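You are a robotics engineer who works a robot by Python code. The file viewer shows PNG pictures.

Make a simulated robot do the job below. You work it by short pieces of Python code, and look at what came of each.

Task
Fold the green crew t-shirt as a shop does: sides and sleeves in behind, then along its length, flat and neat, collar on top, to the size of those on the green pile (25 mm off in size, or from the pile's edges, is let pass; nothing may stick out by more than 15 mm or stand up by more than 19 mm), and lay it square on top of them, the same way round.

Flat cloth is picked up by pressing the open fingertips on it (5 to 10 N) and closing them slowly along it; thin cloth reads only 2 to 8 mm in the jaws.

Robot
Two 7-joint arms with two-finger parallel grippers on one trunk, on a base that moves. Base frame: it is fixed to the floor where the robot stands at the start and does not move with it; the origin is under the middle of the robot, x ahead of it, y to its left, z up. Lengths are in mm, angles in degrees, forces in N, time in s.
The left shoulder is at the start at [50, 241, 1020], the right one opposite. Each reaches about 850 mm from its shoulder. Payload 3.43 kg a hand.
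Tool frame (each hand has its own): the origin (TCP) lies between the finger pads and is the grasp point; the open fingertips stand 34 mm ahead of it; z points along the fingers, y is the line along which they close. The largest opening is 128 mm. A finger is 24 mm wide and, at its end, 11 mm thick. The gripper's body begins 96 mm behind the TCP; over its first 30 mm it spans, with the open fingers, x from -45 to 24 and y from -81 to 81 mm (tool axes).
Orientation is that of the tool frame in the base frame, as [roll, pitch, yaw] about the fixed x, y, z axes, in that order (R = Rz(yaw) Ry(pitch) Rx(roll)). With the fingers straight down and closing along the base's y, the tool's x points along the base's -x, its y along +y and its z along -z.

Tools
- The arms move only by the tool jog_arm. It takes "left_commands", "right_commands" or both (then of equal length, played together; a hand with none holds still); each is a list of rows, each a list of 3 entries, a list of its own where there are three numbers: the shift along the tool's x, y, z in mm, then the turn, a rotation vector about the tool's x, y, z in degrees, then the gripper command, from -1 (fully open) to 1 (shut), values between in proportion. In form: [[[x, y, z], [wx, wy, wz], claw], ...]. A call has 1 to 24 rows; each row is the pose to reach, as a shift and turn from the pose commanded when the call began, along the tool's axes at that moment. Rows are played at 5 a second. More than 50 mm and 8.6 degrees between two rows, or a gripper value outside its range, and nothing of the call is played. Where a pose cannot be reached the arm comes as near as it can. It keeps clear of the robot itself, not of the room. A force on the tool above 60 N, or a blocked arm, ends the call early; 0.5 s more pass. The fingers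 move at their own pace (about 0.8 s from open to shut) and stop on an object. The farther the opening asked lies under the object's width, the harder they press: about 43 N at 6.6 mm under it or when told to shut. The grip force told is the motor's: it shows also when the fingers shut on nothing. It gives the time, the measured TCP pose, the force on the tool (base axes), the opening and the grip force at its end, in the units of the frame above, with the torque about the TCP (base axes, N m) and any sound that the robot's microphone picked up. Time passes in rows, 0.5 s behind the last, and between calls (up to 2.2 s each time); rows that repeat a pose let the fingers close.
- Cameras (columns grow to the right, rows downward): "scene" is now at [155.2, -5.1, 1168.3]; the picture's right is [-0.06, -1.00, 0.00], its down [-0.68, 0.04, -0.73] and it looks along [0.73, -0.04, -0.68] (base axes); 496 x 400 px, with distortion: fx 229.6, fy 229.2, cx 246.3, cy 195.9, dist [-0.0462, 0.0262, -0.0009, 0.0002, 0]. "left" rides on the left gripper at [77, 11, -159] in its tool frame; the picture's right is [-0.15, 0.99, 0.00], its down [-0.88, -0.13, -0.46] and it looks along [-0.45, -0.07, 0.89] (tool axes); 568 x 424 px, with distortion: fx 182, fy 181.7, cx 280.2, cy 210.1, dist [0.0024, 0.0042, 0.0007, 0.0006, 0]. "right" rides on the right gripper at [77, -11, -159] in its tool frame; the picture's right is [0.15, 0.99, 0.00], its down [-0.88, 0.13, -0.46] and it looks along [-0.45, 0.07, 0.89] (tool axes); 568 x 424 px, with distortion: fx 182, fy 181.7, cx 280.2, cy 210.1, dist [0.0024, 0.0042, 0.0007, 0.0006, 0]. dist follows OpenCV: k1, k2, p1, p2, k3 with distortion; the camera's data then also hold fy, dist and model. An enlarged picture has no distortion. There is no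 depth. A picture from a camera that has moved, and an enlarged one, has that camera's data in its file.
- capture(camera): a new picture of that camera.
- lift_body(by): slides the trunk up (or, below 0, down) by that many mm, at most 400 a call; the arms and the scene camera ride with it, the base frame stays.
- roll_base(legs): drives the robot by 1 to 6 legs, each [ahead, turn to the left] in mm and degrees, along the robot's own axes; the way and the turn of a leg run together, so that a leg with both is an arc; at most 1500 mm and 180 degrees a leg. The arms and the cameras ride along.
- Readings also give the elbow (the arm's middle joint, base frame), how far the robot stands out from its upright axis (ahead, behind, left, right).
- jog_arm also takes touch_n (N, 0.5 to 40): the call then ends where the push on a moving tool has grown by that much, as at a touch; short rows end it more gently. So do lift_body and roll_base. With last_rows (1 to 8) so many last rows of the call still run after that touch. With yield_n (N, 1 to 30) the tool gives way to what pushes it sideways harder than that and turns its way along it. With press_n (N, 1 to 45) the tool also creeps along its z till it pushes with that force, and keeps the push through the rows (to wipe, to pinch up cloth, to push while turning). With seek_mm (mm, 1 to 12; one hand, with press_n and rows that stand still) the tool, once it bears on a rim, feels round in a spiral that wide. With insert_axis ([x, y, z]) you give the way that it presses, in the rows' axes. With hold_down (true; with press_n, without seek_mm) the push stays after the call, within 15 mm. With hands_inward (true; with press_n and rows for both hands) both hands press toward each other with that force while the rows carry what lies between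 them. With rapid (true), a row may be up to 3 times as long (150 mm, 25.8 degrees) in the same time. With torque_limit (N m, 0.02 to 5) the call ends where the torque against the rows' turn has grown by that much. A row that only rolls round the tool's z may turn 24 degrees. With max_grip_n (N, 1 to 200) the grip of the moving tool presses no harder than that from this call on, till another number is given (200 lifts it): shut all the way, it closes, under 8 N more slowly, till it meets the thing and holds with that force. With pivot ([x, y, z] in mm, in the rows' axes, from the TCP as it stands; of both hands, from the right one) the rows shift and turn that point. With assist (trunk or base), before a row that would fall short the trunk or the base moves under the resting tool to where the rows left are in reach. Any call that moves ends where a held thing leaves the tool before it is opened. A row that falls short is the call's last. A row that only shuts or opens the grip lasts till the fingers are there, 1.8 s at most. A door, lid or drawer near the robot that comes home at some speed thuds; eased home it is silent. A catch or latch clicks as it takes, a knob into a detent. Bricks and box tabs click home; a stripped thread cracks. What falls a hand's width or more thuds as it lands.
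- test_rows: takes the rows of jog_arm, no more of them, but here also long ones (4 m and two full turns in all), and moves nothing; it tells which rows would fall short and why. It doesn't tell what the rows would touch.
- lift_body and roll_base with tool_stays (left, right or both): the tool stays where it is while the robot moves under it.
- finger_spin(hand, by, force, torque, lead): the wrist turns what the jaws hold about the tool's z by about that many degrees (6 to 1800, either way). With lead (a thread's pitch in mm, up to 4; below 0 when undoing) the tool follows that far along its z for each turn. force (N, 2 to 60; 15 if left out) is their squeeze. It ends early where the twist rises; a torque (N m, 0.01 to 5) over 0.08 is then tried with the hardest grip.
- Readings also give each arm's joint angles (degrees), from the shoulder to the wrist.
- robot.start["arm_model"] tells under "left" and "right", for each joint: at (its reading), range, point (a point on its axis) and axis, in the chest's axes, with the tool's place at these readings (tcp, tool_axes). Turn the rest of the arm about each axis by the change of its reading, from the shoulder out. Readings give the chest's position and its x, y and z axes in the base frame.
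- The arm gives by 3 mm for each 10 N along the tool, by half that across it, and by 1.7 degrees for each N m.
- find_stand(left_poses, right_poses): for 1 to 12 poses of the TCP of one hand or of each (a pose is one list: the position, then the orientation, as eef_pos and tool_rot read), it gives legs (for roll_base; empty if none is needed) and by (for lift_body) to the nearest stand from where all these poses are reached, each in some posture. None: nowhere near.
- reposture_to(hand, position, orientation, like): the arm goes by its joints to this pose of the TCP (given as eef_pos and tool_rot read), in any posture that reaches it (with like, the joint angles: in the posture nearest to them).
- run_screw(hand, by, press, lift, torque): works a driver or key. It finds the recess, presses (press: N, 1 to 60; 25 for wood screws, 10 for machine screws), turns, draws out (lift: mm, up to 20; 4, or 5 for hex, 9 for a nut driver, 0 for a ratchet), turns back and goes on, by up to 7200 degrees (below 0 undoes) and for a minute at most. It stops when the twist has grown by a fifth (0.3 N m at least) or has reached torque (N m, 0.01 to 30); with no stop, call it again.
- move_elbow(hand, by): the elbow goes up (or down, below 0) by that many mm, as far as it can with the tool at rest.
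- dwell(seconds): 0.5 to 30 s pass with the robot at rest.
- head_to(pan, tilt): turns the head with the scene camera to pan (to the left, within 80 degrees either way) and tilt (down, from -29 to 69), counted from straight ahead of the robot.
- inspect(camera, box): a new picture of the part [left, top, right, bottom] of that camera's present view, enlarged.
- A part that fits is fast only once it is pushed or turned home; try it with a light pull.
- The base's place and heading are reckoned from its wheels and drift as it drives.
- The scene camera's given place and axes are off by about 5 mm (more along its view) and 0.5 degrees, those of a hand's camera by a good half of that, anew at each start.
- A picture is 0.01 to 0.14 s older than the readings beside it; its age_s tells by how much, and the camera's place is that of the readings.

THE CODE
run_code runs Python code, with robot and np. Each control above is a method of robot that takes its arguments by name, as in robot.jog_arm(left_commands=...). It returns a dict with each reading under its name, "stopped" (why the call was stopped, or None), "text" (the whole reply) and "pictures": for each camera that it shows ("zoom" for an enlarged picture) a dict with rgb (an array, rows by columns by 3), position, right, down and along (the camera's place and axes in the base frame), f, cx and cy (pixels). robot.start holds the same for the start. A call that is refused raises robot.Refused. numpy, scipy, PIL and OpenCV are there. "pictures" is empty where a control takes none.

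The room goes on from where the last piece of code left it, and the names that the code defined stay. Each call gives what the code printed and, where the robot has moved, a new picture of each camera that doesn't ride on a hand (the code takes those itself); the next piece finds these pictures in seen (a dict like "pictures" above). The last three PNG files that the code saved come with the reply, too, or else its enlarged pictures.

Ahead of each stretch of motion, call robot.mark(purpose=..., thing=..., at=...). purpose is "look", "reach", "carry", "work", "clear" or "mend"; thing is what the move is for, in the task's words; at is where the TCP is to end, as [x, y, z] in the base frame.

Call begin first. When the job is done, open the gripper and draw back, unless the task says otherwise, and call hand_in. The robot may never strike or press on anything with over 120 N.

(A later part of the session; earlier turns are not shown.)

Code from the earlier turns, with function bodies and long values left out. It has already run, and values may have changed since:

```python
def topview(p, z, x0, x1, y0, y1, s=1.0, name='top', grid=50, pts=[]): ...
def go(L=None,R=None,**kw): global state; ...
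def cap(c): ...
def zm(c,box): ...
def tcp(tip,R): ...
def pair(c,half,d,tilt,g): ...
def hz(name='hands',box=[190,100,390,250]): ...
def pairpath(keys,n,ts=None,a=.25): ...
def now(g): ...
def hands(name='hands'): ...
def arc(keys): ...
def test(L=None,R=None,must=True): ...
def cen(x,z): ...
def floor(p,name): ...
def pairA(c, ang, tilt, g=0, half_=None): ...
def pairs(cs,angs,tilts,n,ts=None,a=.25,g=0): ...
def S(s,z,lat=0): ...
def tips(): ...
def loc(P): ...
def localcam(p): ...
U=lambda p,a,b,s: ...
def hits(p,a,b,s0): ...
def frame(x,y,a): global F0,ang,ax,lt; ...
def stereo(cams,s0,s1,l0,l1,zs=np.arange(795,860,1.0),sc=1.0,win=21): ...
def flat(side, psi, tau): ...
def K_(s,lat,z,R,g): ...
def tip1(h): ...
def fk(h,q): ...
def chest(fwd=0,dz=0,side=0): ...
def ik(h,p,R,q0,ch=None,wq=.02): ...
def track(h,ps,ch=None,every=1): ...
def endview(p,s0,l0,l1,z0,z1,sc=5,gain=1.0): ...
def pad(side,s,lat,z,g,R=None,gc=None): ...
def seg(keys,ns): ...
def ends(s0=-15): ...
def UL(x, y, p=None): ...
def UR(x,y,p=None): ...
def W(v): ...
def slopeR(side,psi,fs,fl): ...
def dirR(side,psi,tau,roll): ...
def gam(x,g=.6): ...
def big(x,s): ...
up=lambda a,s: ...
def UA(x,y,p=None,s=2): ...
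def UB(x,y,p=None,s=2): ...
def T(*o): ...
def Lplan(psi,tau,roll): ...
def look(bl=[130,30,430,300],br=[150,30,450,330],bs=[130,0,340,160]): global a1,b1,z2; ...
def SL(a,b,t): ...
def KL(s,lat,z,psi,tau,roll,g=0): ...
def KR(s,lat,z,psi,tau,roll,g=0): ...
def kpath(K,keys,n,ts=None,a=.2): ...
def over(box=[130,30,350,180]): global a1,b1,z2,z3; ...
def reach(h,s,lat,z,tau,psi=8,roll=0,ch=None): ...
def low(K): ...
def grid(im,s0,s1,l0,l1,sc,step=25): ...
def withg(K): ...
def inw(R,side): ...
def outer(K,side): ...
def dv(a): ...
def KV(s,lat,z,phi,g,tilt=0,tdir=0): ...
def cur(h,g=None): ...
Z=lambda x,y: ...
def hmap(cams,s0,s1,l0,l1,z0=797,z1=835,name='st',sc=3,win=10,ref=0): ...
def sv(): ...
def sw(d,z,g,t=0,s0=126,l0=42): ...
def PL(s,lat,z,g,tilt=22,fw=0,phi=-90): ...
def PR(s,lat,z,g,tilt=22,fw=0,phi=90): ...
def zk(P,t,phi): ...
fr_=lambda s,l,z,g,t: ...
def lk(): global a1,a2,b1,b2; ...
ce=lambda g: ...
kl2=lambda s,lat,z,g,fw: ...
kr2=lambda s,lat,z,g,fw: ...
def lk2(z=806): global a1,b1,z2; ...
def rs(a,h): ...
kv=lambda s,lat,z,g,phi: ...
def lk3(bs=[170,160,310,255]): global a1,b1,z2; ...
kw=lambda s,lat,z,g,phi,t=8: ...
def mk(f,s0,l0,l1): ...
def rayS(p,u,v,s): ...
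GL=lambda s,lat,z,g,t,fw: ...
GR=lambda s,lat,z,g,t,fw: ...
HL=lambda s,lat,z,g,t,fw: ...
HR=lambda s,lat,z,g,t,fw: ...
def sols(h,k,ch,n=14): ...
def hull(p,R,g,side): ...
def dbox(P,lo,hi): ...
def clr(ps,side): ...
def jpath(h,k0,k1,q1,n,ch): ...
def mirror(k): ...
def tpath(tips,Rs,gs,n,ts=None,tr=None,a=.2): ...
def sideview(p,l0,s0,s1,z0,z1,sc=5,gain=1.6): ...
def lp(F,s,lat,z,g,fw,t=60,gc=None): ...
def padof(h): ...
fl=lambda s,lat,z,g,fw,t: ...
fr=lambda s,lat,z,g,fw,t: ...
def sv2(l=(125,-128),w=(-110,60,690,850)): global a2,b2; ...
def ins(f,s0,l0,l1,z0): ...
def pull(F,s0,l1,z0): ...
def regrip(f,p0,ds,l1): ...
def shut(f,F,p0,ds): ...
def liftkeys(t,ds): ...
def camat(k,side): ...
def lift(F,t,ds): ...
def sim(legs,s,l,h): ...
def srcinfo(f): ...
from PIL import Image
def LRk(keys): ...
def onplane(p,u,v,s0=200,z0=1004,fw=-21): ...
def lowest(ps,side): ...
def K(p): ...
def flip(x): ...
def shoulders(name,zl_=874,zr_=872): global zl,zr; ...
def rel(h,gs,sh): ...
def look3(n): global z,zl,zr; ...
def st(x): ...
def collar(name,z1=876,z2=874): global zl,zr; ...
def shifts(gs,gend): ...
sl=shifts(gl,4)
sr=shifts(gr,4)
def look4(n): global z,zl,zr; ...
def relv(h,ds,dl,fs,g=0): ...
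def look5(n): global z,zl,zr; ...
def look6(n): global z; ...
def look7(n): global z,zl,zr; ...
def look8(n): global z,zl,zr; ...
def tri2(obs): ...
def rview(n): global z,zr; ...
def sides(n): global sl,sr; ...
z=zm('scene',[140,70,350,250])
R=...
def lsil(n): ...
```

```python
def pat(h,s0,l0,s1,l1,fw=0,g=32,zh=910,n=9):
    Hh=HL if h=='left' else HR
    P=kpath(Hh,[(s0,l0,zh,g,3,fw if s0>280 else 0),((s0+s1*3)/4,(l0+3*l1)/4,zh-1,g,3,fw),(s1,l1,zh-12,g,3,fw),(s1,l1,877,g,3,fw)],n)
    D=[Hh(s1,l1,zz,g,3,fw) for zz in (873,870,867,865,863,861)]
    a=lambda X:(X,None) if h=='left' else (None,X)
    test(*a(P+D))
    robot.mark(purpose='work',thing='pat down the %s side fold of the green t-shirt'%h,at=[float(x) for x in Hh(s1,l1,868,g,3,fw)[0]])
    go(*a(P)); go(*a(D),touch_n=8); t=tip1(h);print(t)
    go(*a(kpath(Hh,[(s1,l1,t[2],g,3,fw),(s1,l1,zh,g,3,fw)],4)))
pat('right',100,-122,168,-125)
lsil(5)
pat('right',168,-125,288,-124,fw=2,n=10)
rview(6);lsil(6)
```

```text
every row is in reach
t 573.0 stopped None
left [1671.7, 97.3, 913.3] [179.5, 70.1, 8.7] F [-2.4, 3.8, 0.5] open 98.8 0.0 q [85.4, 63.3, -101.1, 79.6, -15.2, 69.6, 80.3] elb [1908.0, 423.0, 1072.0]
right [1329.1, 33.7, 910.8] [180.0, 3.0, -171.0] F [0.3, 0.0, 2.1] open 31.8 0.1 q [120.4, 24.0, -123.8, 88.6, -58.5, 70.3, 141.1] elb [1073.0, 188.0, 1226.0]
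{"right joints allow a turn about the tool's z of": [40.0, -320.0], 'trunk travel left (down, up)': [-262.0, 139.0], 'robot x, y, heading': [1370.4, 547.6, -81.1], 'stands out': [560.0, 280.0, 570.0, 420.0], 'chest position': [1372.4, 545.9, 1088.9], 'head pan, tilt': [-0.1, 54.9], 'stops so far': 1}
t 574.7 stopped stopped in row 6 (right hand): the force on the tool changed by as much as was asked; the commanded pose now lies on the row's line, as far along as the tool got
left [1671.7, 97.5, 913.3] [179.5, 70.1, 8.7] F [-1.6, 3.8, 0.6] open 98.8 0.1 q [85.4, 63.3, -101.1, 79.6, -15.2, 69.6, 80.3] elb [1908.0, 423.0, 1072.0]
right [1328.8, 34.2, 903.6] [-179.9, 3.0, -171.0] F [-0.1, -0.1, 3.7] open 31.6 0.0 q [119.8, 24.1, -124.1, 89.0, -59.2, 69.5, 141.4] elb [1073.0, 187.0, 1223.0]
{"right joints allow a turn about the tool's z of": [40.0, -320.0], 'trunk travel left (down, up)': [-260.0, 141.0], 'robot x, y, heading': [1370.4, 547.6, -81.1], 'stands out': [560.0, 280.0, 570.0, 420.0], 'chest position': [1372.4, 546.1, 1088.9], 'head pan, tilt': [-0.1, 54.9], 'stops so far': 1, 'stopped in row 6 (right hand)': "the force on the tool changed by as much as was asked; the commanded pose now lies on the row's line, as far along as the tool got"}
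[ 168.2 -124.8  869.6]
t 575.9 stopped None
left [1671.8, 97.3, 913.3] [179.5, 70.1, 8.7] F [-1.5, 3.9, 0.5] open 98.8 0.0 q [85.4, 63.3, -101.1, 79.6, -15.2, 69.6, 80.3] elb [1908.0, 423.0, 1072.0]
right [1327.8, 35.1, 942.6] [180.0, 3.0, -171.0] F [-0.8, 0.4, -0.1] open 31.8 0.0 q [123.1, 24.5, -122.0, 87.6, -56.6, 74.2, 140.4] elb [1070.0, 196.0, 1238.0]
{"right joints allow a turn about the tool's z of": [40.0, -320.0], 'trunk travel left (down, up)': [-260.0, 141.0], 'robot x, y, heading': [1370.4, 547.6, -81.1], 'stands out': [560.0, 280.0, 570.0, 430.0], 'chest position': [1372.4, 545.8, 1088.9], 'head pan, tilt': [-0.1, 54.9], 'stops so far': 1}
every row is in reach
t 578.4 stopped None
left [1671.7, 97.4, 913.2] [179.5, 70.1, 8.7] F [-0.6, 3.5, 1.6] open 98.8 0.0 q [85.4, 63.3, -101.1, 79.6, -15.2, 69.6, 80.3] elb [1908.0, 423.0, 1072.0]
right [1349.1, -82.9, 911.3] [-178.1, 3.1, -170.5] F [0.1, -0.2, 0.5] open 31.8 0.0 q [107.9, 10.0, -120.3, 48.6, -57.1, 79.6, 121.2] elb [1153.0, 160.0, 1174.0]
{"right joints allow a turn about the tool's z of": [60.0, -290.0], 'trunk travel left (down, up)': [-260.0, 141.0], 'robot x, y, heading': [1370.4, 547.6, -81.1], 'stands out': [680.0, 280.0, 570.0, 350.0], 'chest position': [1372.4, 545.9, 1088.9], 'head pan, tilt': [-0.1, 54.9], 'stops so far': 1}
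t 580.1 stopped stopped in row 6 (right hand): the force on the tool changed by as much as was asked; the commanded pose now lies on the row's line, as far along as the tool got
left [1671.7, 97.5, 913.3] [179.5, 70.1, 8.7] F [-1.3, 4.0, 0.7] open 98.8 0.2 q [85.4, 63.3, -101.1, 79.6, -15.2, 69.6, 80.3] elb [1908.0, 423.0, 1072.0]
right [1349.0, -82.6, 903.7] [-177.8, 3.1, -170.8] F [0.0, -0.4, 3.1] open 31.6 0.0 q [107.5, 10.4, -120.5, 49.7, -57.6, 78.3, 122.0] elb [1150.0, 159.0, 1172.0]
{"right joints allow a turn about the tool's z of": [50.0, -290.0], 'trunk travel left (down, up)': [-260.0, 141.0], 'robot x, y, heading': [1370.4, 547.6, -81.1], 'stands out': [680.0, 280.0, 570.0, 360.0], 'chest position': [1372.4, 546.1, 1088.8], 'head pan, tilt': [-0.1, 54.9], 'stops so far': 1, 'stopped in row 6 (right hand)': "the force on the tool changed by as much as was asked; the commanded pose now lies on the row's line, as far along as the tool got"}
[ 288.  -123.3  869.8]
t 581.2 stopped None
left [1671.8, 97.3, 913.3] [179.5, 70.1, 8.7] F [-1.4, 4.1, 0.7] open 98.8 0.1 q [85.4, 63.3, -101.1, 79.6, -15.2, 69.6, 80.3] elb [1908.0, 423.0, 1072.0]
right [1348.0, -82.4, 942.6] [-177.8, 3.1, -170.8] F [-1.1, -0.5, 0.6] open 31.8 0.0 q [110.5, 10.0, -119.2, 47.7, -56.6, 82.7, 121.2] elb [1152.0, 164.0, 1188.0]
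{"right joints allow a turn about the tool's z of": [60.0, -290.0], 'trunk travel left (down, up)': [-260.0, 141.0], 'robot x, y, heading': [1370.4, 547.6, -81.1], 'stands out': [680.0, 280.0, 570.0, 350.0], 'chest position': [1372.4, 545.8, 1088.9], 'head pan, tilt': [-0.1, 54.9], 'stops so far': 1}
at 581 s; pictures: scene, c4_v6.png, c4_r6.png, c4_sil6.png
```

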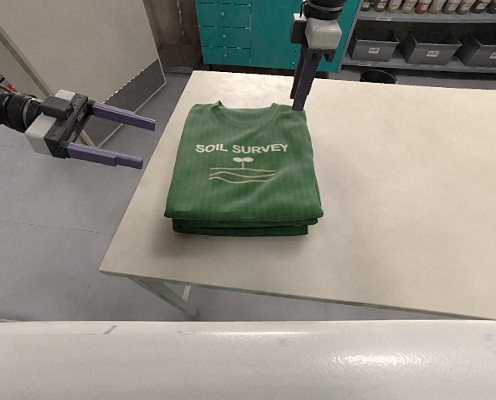

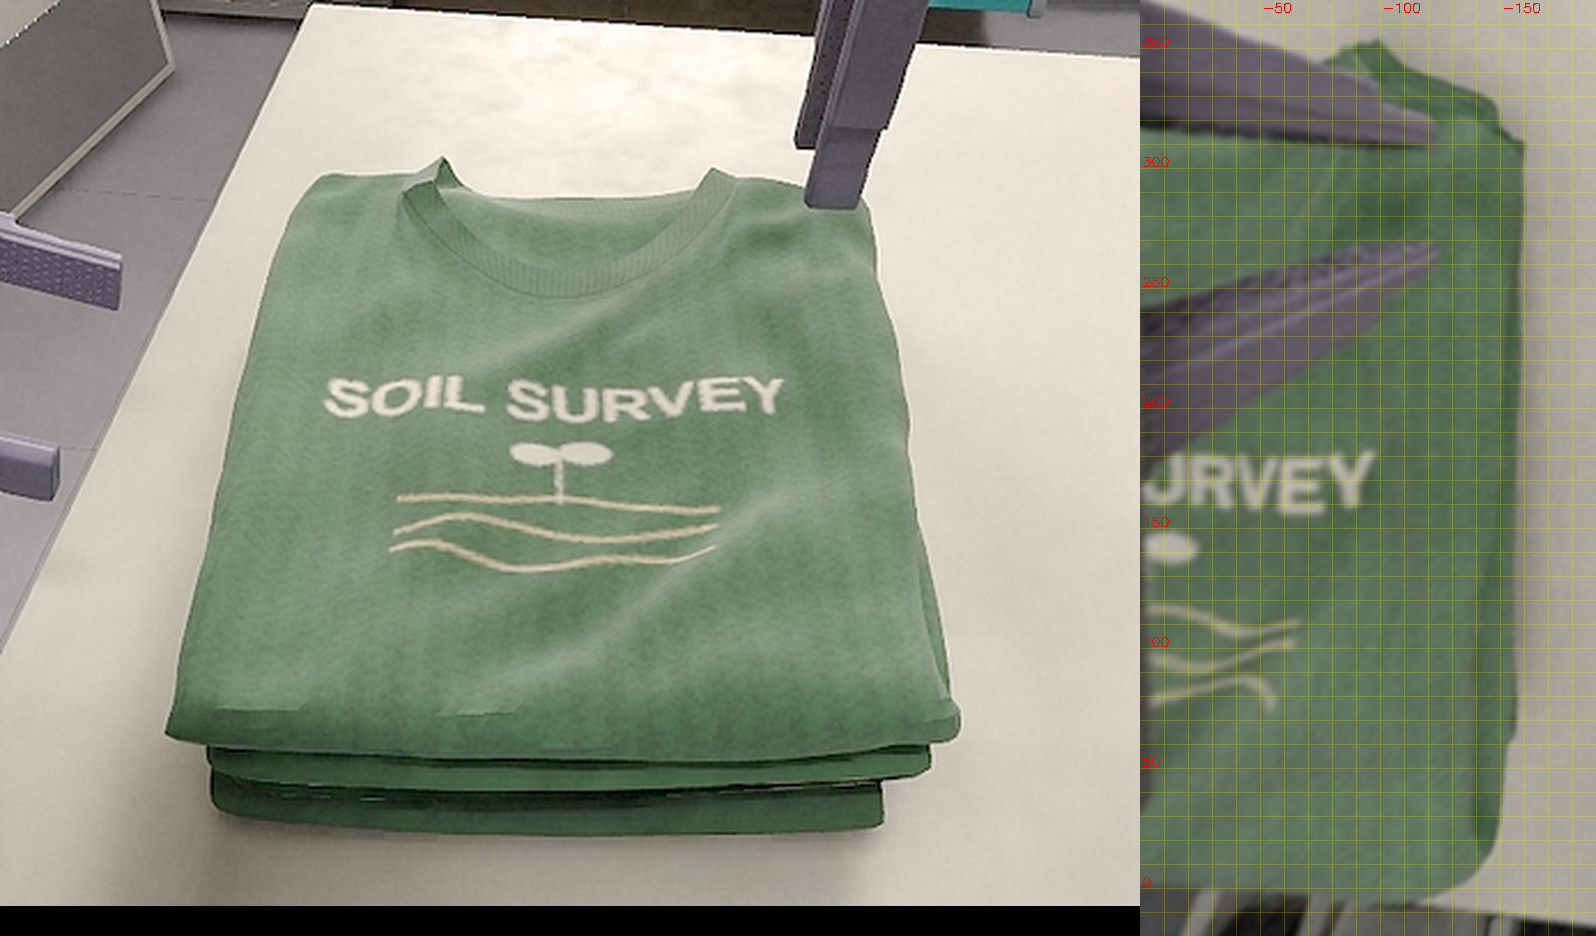

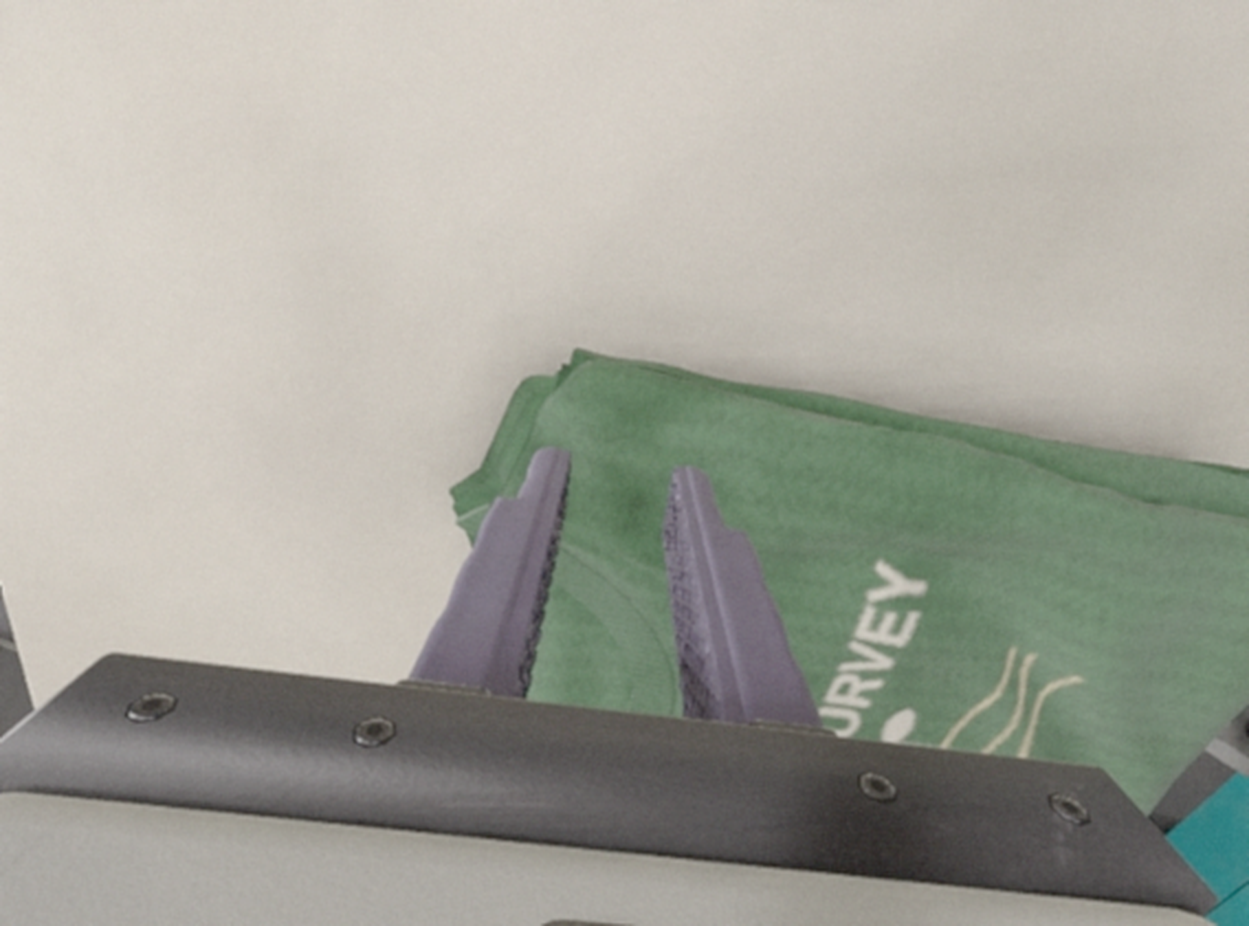

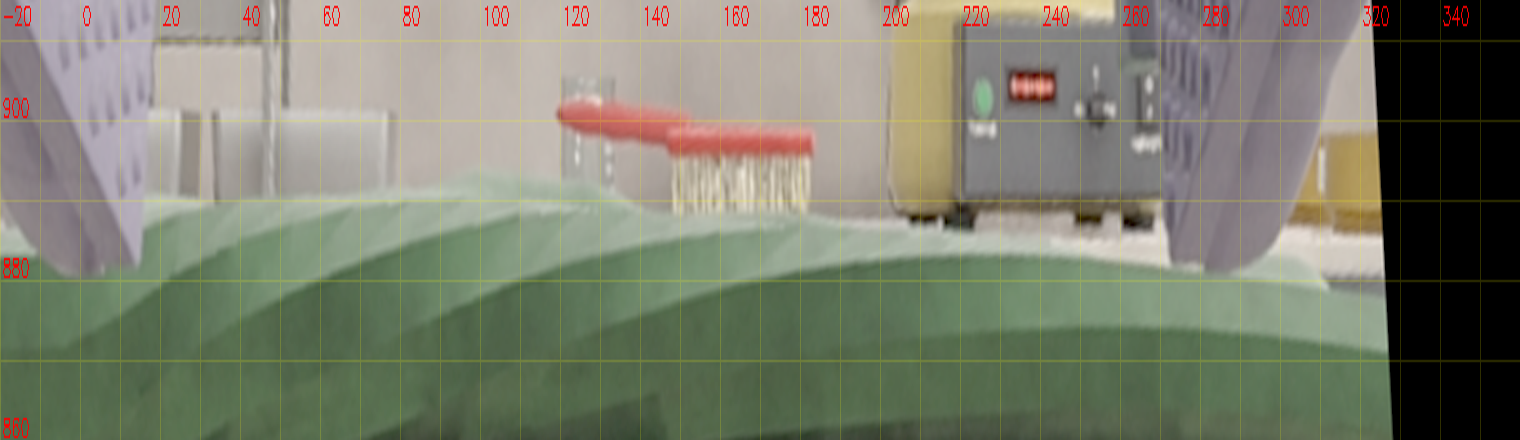

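```python
P=kpath(HR,[(288,-124,910,32,3,2),(150,-124,910,14,3,0),(106,-124,900,12,3,0),(104,-124,877,12,3,0)],12,ts=[0,.5,.8,1])
robot.mark(purpose='work',thing='pat down the right side fold of the green t-shirt',at=[float(x) for x in HR(104,-124,868,12,3,0)[0]])
go(None,P)
go(None,[HR(104,-124,zz,12,3,0) for zz in (873,870,867,865,863,861)],touch_n=10);t=tip1('right');print(t)
R=kpath(HR,[(104,-124,t[2],12,3,0),(104,-125,908,14,6,0),(130,-160,920,55,36,0),(160,-190,898,100,70,0)],15,ts=[0,.25,.62,1])
test(None,R)
robot.mark(purpose='look',thing='height of the folded green t-shirt',at=[float(x) for x in R[-1][0]])
go(None,R)
sides(2);lsil(7)
```

```text
t 584.5 stopped None
left [1671.8, 97.3, 913.3] [179.5, 70.1, 8.7] F [-1.1, 3.5, 0.6] open 98.8 0.1 q [85.5, 63.3, -101.0, 79.6, -15.2, 69.6, 80.4] elb [1908.0, 423.0, 1072.0]
right [1319.5, 97.3, 911.8] [179.8, 2.9, -171.0] F [-1.2, 0.5, 1.3] open 11.7 0.1 q [125.1, 29.3, -123.3, 104.8, -61.2, 68.0, 151.2] elb [1044.0, 205.0, 1239.0]
{"right joints allow a turn about the tool's z of": [30.0, -330.0], 'trunk travel left (down, up)': [-260.0, 141.0], 'robot x, y, heading': [1370.4, 547.6, -81.1], 'stands out': [560.0, 280.0, 570.0, 450.0], 'chest position': [1372.4, 545.8, 1088.1], 'head pan, tilt': [-0.1, 54.9], 'stops so far': 1}
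t 586.4 stopped stopped in row 6 (right hand): the force on the tool changed by as much as was asked; the commanded pose now lies on the row's line, as far along as the tool got
left [1671.6, 97.6, 913.3] [179.5, 70.1, 8.7] F [-1.7, 4.4, 0.8] open 98.8 0.0 q [85.5, 63.3, -101.0, 79.6, -15.2, 69.6, 80.4] elb [1908.0, 423.0, 1072.0]
right [1320.2, 97.4, 903.1] [179.9, 2.9, -171.0] F [-0.7, 1.5, 4.4] open 11.7 0.0 q [124.2, 29.1, -123.7, 105.0, -62.1, 66.9, 151.7] elb [1045.0, 203.0, 1236.0]
{"right joints allow a turn about the tool's z of": [30.0, -330.0], 'trunk travel left (down, up)': [-260.0, 142.0], 'robot x, y, heading': [1370.4, 547.6, -81.1], 'stands out': [560.0, 280.0, 570.0, 450.0], 'chest position': [1372.4, 546.1, 1088.0], 'head pan, tilt': [-0.1, 54.9], 'stops so far': 1, 'stopped in row 6 (right hand)': "the force on the tool changed by as much as was asked; the commanded pose now lies on the row's line, as far along as the tool got"}
[ 104.3 -123.4  869.1]
every row is in reach
t 590.0 stopped None
left [1671.8, 97.3, 913.3] [179.5, 70.1, 8.7] F [-2.0, 3.6, 1.0] open 98.8 0.0 q [85.5, 63.3, -101.0, 79.6, -15.2, 69.6, 80.4] elb [1908.0, 423.0, 1072.0]
right [1232.7, 26.4, 907.9] [-179.4, 70.1, -170.1] F [-0.9, 0.0, -0.1] open 100.8 0.1 q [86.5, 62.3, -103.6, 79.3, -13.9, 69.1, 78.9] elb [905.0, 258.0, 1074.0]
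{"right joints allow a turn about the tool's z of": [110.0, -270.0], 'trunk travel left (down, up)': [-260.0, 142.0], 'robot x, y, heading': [1370.4, 547.6, -81.1], 'stands out': [560.0, 280.0, 570.0, 570.0], 'chest position': [1372.4, 545.8, 1088.1], 'head pan, tilt': [-0.1, 54.9], 'stops so far': 1}
[169.7 396.5 895.9] [ 172. -399.  889.]
at 590 s; pictures: scene, c4_sL2.png, c4_sR2.png, c4_sil7.png
```

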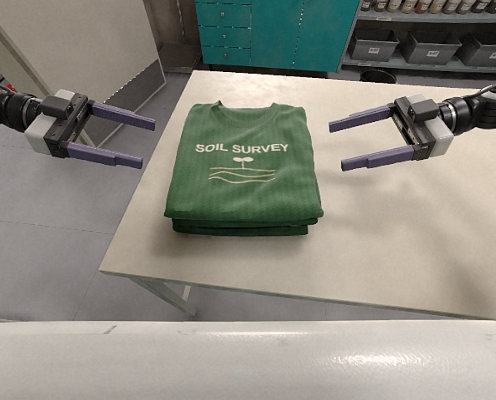

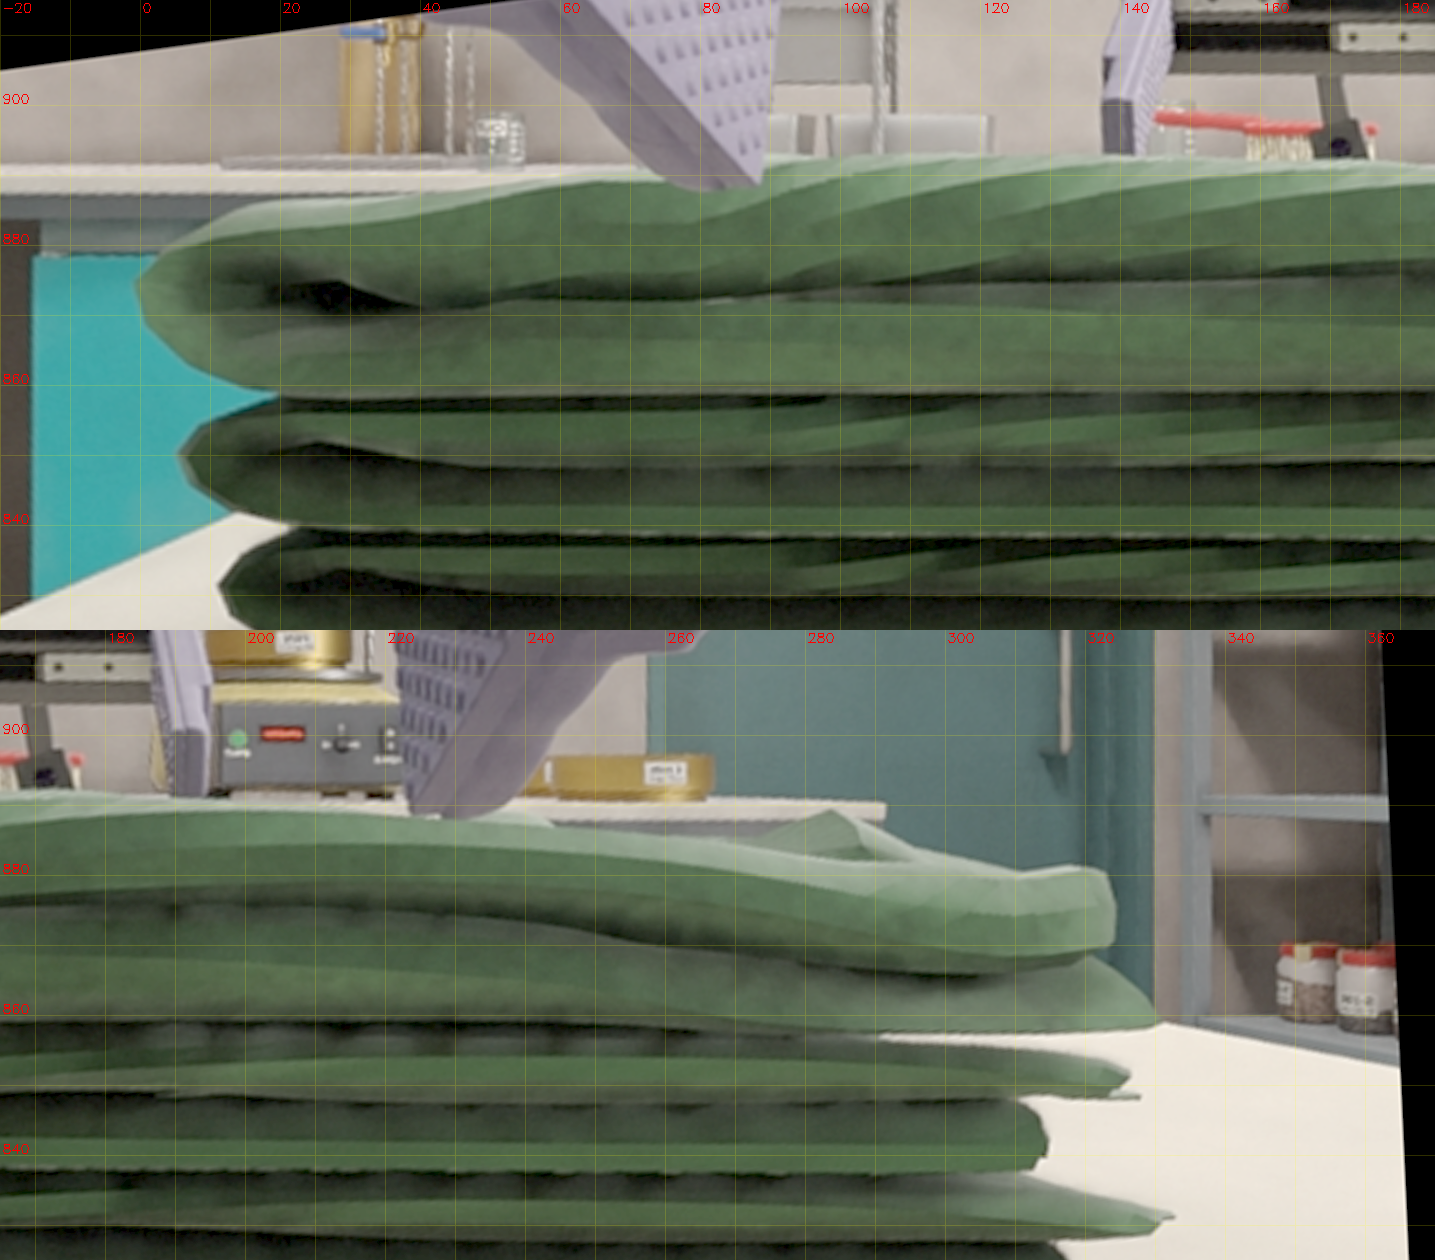

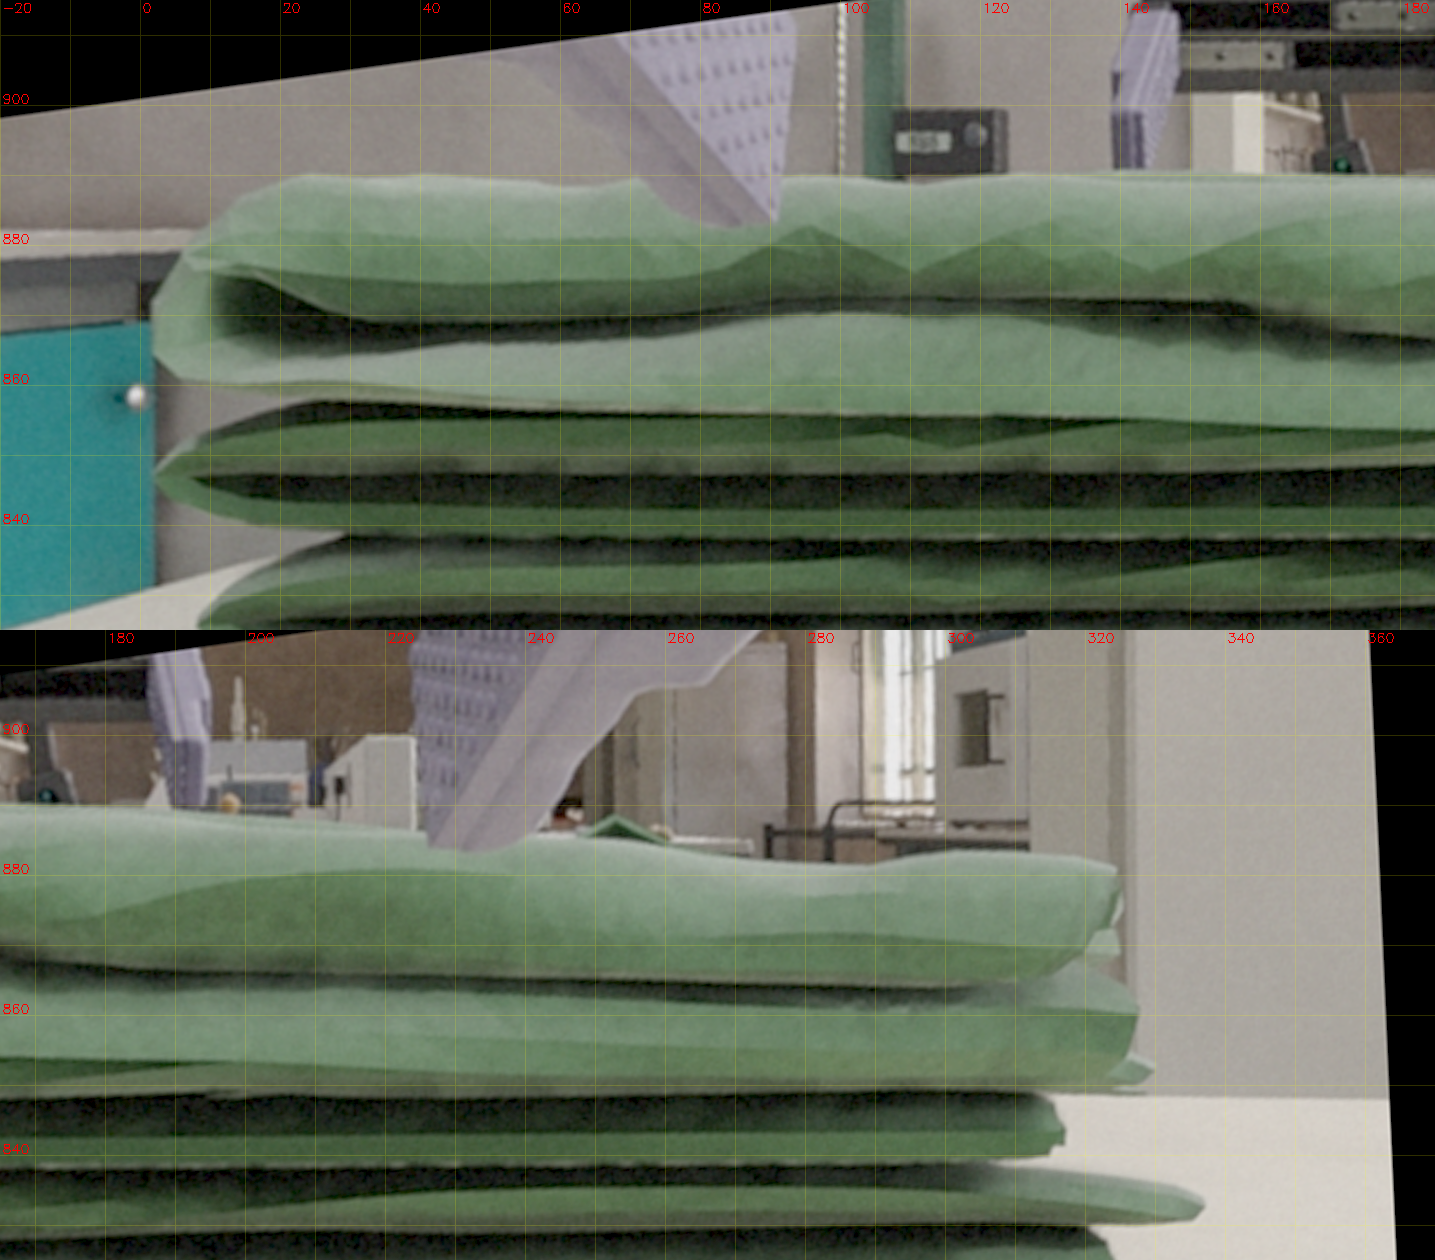

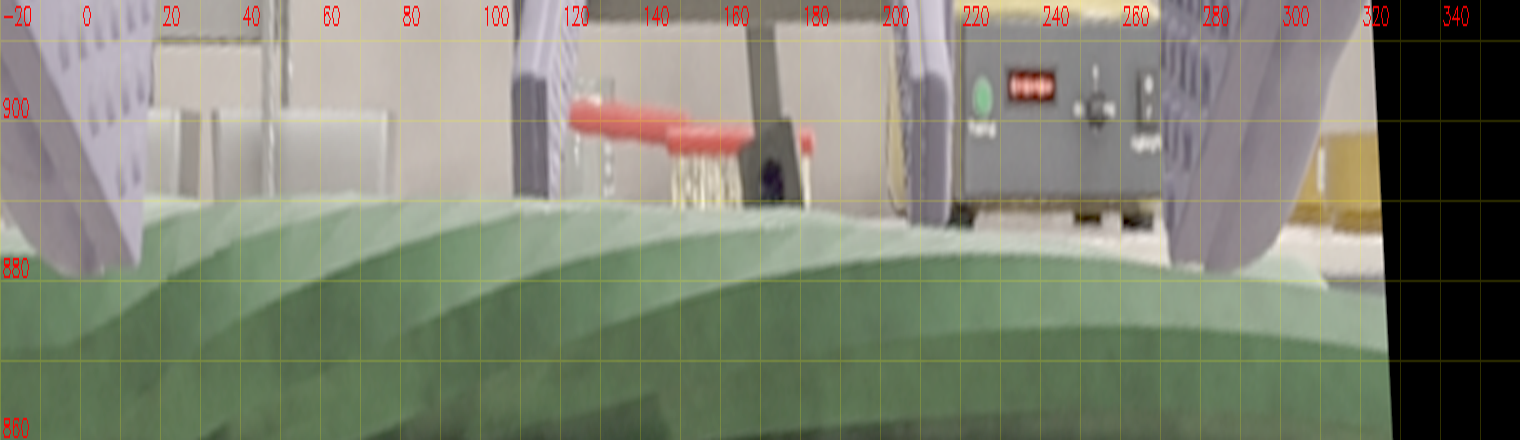

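```python
L=kpath(HL,[(160,190,902,100,70,0),(140,155,918,60,35,0),(120,122,910,22,6,0),(118,120,877,20,3,0)],14,ts=[0,.4,.8,1])
test(L,None)
robot.mark(purpose='work',thing='pat down the left side fold of the green t-shirt',at=[float(x) for x in HL(118,120,868,20,3,0)[0]])
go(L,None)
go([HL(118,120,zz,20,3,0) for zz in (873,870,867,865,863,861)],None,touch_n=9);t=tip1('left');print(t)
go(kpath(HL,[(118,120,t[2],20,3,0),(118,120,908,20,3,0)],4),None)
def rsil(n):
    p=zm('right',[215,125,345,215])
    a=sideview(p,120,-20,360,860,915,4,1.8)
    Image.fromarray(a).resize((1520,440),Image.BICUBIC).save('c4_rsil%d.png'%n)
rsil(1)
z=zm('scene',[140,70,350,250])
Image.fromarray(np.array(big(gam(z['rgb'],0.65),2.3))).save('c4_z8.png')
```

```text
every row is in reach
t 593.2 stopped None
left [1566.2, 123.0, 910.7] [179.8, 3.0, 9.2] F [0.1, 1.0, 1.7] open 20.7 0.1 q [120.8, 30.5, -118.8, 102.0, -64.6, 71.4, 151.1] elb [1797.0, 318.0, 1221.0]
right [1232.6, 26.4, 907.9] [-179.4, 70.1, -170.1] F [-1.2, -0.2, 0.5] open 100.8 0.2 q [86.6, 62.4, -103.6, 79.4, -13.9, 69.0, 79.1] elb [905.0, 258.0, 1073.0]
{"left joints allow a turn about the tool's z of": [330.0, -40.0], 'trunk travel left (down, up)': [-260.0, 142.0], 'robot x, y, heading': [1370.4, 547.6, -81.1], 'stands out': [560.0, 280.0, 450.0, 570.0], 'chest position': [1372.4, 545.8, 1087.6], 'head pan, tilt': [-0.1, 54.9], 'stops so far': 1}
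t 595.1 stopped stopped in row 6 (left hand): the force on the tool changed by as much as was asked; the commanded pose now lies on the row's line, as far along as the tool got
left [1565.9, 122.4, 902.4] [-179.7, 3.0, 9.2] F [1.0, -0.4, 5.4] open 20.7 0.0 q [119.7, 30.2, -119.1, 101.6, -65.0, 70.9, 151.0] elb [1796.0, 315.0, 1216.0]
right [1232.6, 26.6, 907.9] [-179.5, 70.1, -170.2] F [-2.3, 0.2, 2.0] open 100.8 0.1 q [86.6, 62.4, -103.6, 79.4, -13.9, 69.1, 79.1] elb [905.0, 258.0, 1073.0]
{"left joints allow a turn about the tool's z of": [330.0, -30.0], 'trunk travel left (down, up)': [-259.0, 142.0], 'robot x, y, heading': [1370.4, 547.6, -81.1], 'stands out': [560.0, 280.0, 450.0, 570.0], 'chest position': [1372.3, 546.0, 1087.5], 'head pan, tilt': [-0.1, 54.9], 'stops so far': 1, 'stopped in row 6 (left hand)': "the force on the tool changed by as much as was asked; the commanded pose now lies on the row's line, as far along as the tool got"}
[118.4 119.7 868.4]
t 596.3 stopped None
left [1565.9, 124.0, 940.2] [180.0, 3.0, 8.9] F [0.0, 1.9, 0.9] open 20.7 0.0 q [123.1, 30.8, -116.6, 100.7, -61.9, 75.2, 149.8] elb [1797.0, 324.0, 1230.0]
right [1232.6, 26.4, 908.0] [-179.4, 70.1, -170.1] F [-2.2, 0.1, 1.9] open 100.8 0.0 q [86.6, 62.4, -103.6, 79.4, -13.9, 69.1, 79.1] elb [905.0, 258.0, 1073.0]
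{"left joints allow a turn about the tool's z of": [330.0, -40.0], 'trunk travel left (down, up)': [-259.0, 142.0], 'robot x, y, heading': [1370.4, 547.6, -81.1], 'stands out': [560.0, 280.0, 450.0, 570.0], 'chest position': [1372.4, 545.8, 1087.5], 'head pan, tilt': [-0.1, 54.9], 'stops so far': 1}
at 596 s; pictures: scene, c4_rsil1.png, c4_z8.png
```

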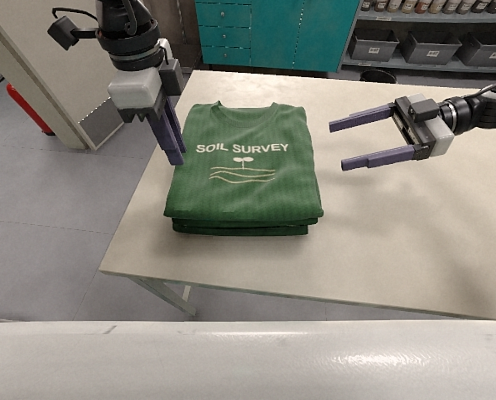

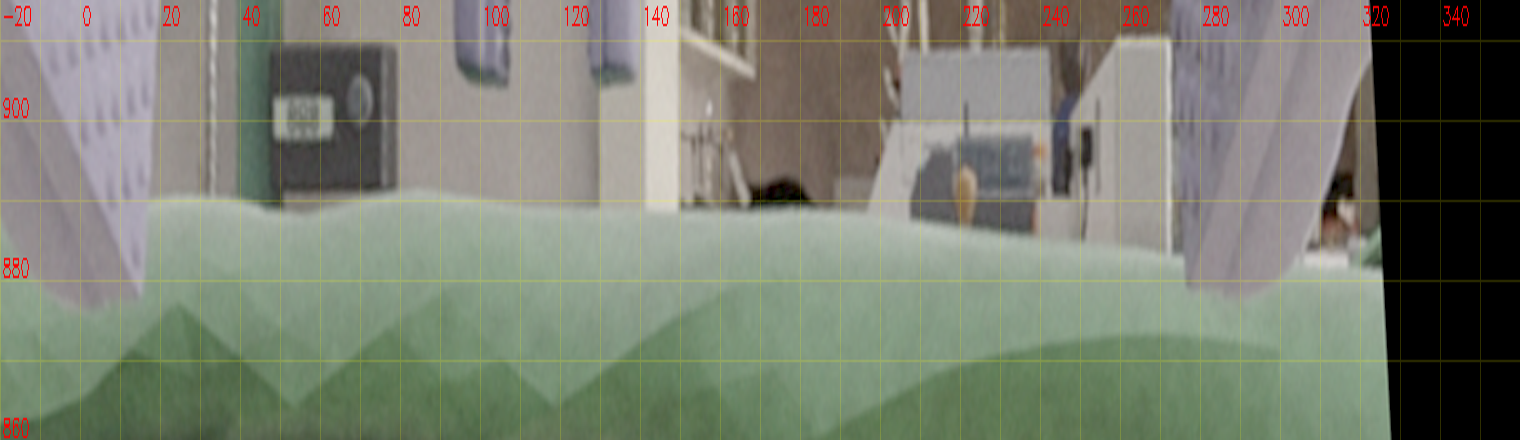

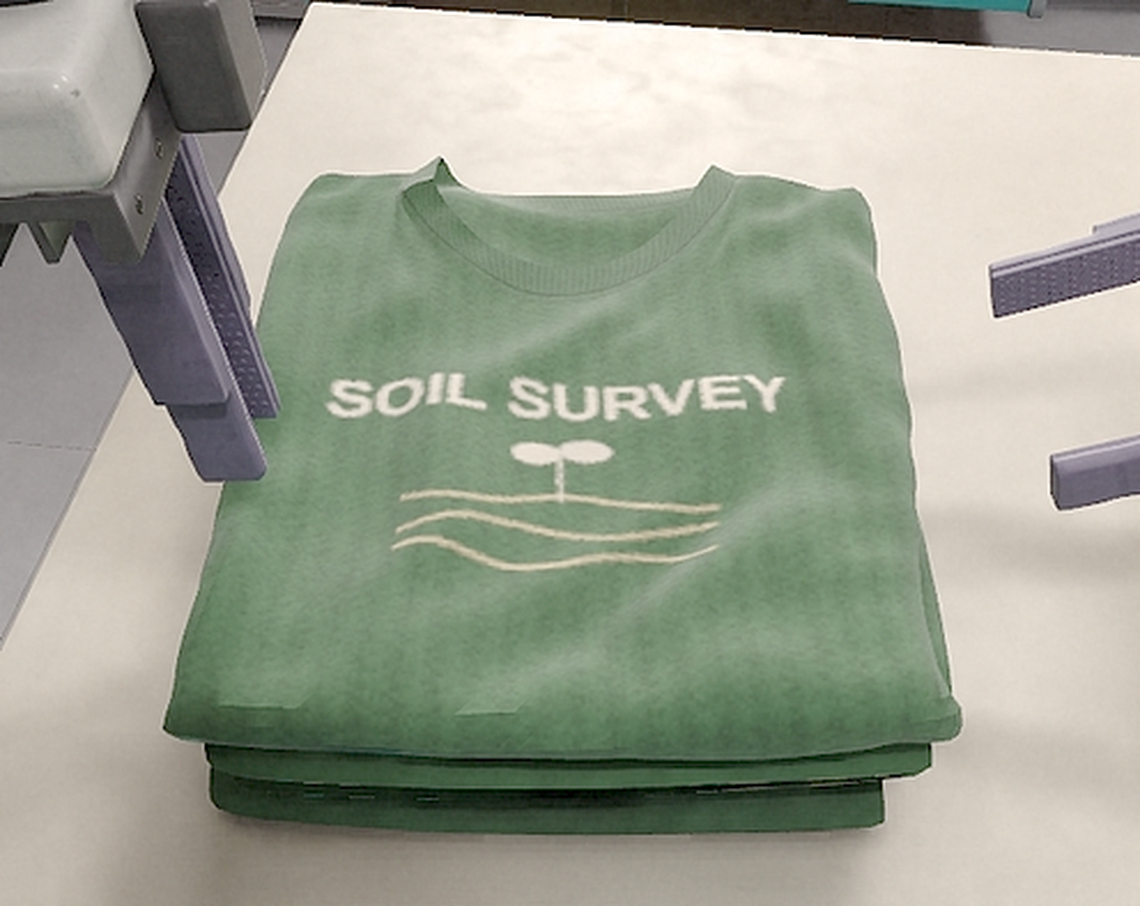

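```python
pl=cap('left')
a=np.array(grid(topview(localcam(pl),872,-20,370,0,190,2.4,None,0),-20,370,0,190,2.4,10))
tv=np.array(grid(topview(localcam(z),880,-20,370,-190,190,2.4,None,0),-20,370,-190,190,2.4,10))
Image.fromarray(np.hstack([a,tv])).save('c4_plan.png')
zl=zm('left',[100,80,460,290])
Image.fromarray(np.array(big(gam(zl['rgb'],0.65),2.2))).save('c4_l9.png')
print(loc(pl['position']))
```

```text
[ 127.2  206.6 1094.7]
at 596 s; pictures: c4_plan.png, c4_l9.png
```

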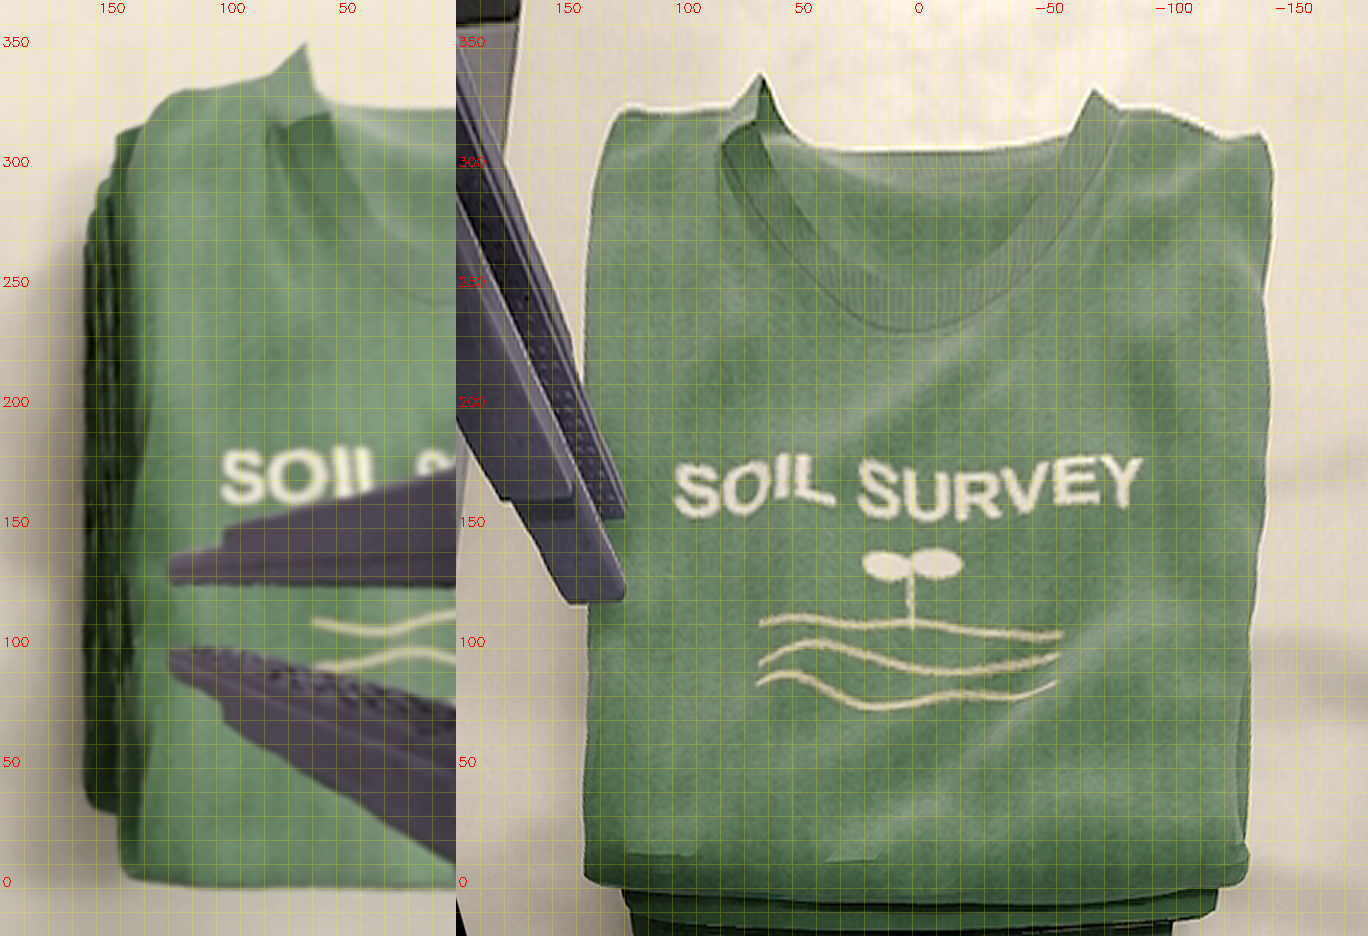

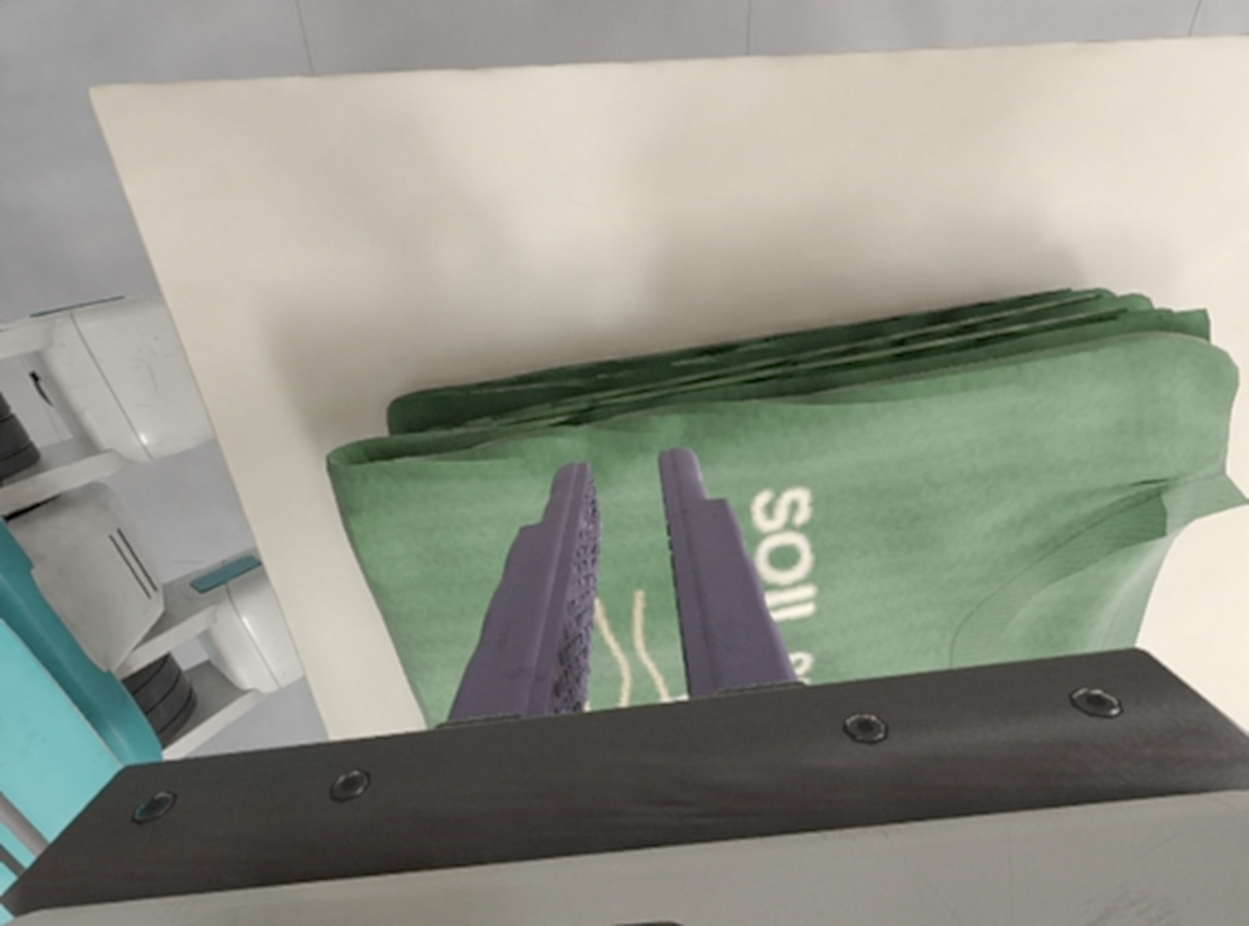

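```python
L=kpath(HL,[(118,120,908,21,3,0),(108,150,965,70,10,0),(70,225,1020,128,22,0)],11)
R=kpath(HR,[(160,-190,898,100,70,0),(125,-208,958,116,48,0),(70,-230,1020,128,22,0)],11)
test(L,R)
robot.mark(purpose='clear',thing='green t-shirt on the green pile',at=[float(x) for x in L[-1][0]])
r=go(L,R)
a,b=hands('c4_h9')
z=zm('scene',[140,70,350,250])
Image.fromarray(np.array(big(gam(z['rgb'],0.65),2.3))).save('c4_z9.png')
```

```text
every row is in reach
t 598.9 stopped None
left [1673.2, 189.0, 1050.9] [179.7, 22.2, 9.2] F [-1.1, 2.6, 1.0] open 127.7 0.0 q [132.6, 63.0, -108.8, 105.0, -50.6, 88.6, 133.7] elb [1902.0, 458.0, 1189.0]
right [1198.8, 113.2, 1051.8] [179.9, 21.8, -171.2] F [0.0, -0.4, 0.1] open 126.8 0.0 q [130.5, 62.8, -106.1, 104.7, -51.3, 89.8, 134.7] elb [898.0, 293.0, 1186.0]
{"left joints allow a turn about the tool's z of": [310.0, -40.0], "right joints allow a turn about the tool's z of": [40.0, -310.0], 'trunk travel left (down, up)': [-259.0, 142.0], 'robot x, y, heading': [1370.4, 547.6, -81.1], 'stands out': [480.0, 280.0, 580.0, 580.0], 'chest position': [1372.4, 545.8, 1087.1], 'head pan, tilt': [-0.1, 54.9], 'stops so far': 1}
at 599 s; pictures: scene, c4_h9.png, c4_z9.png
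```

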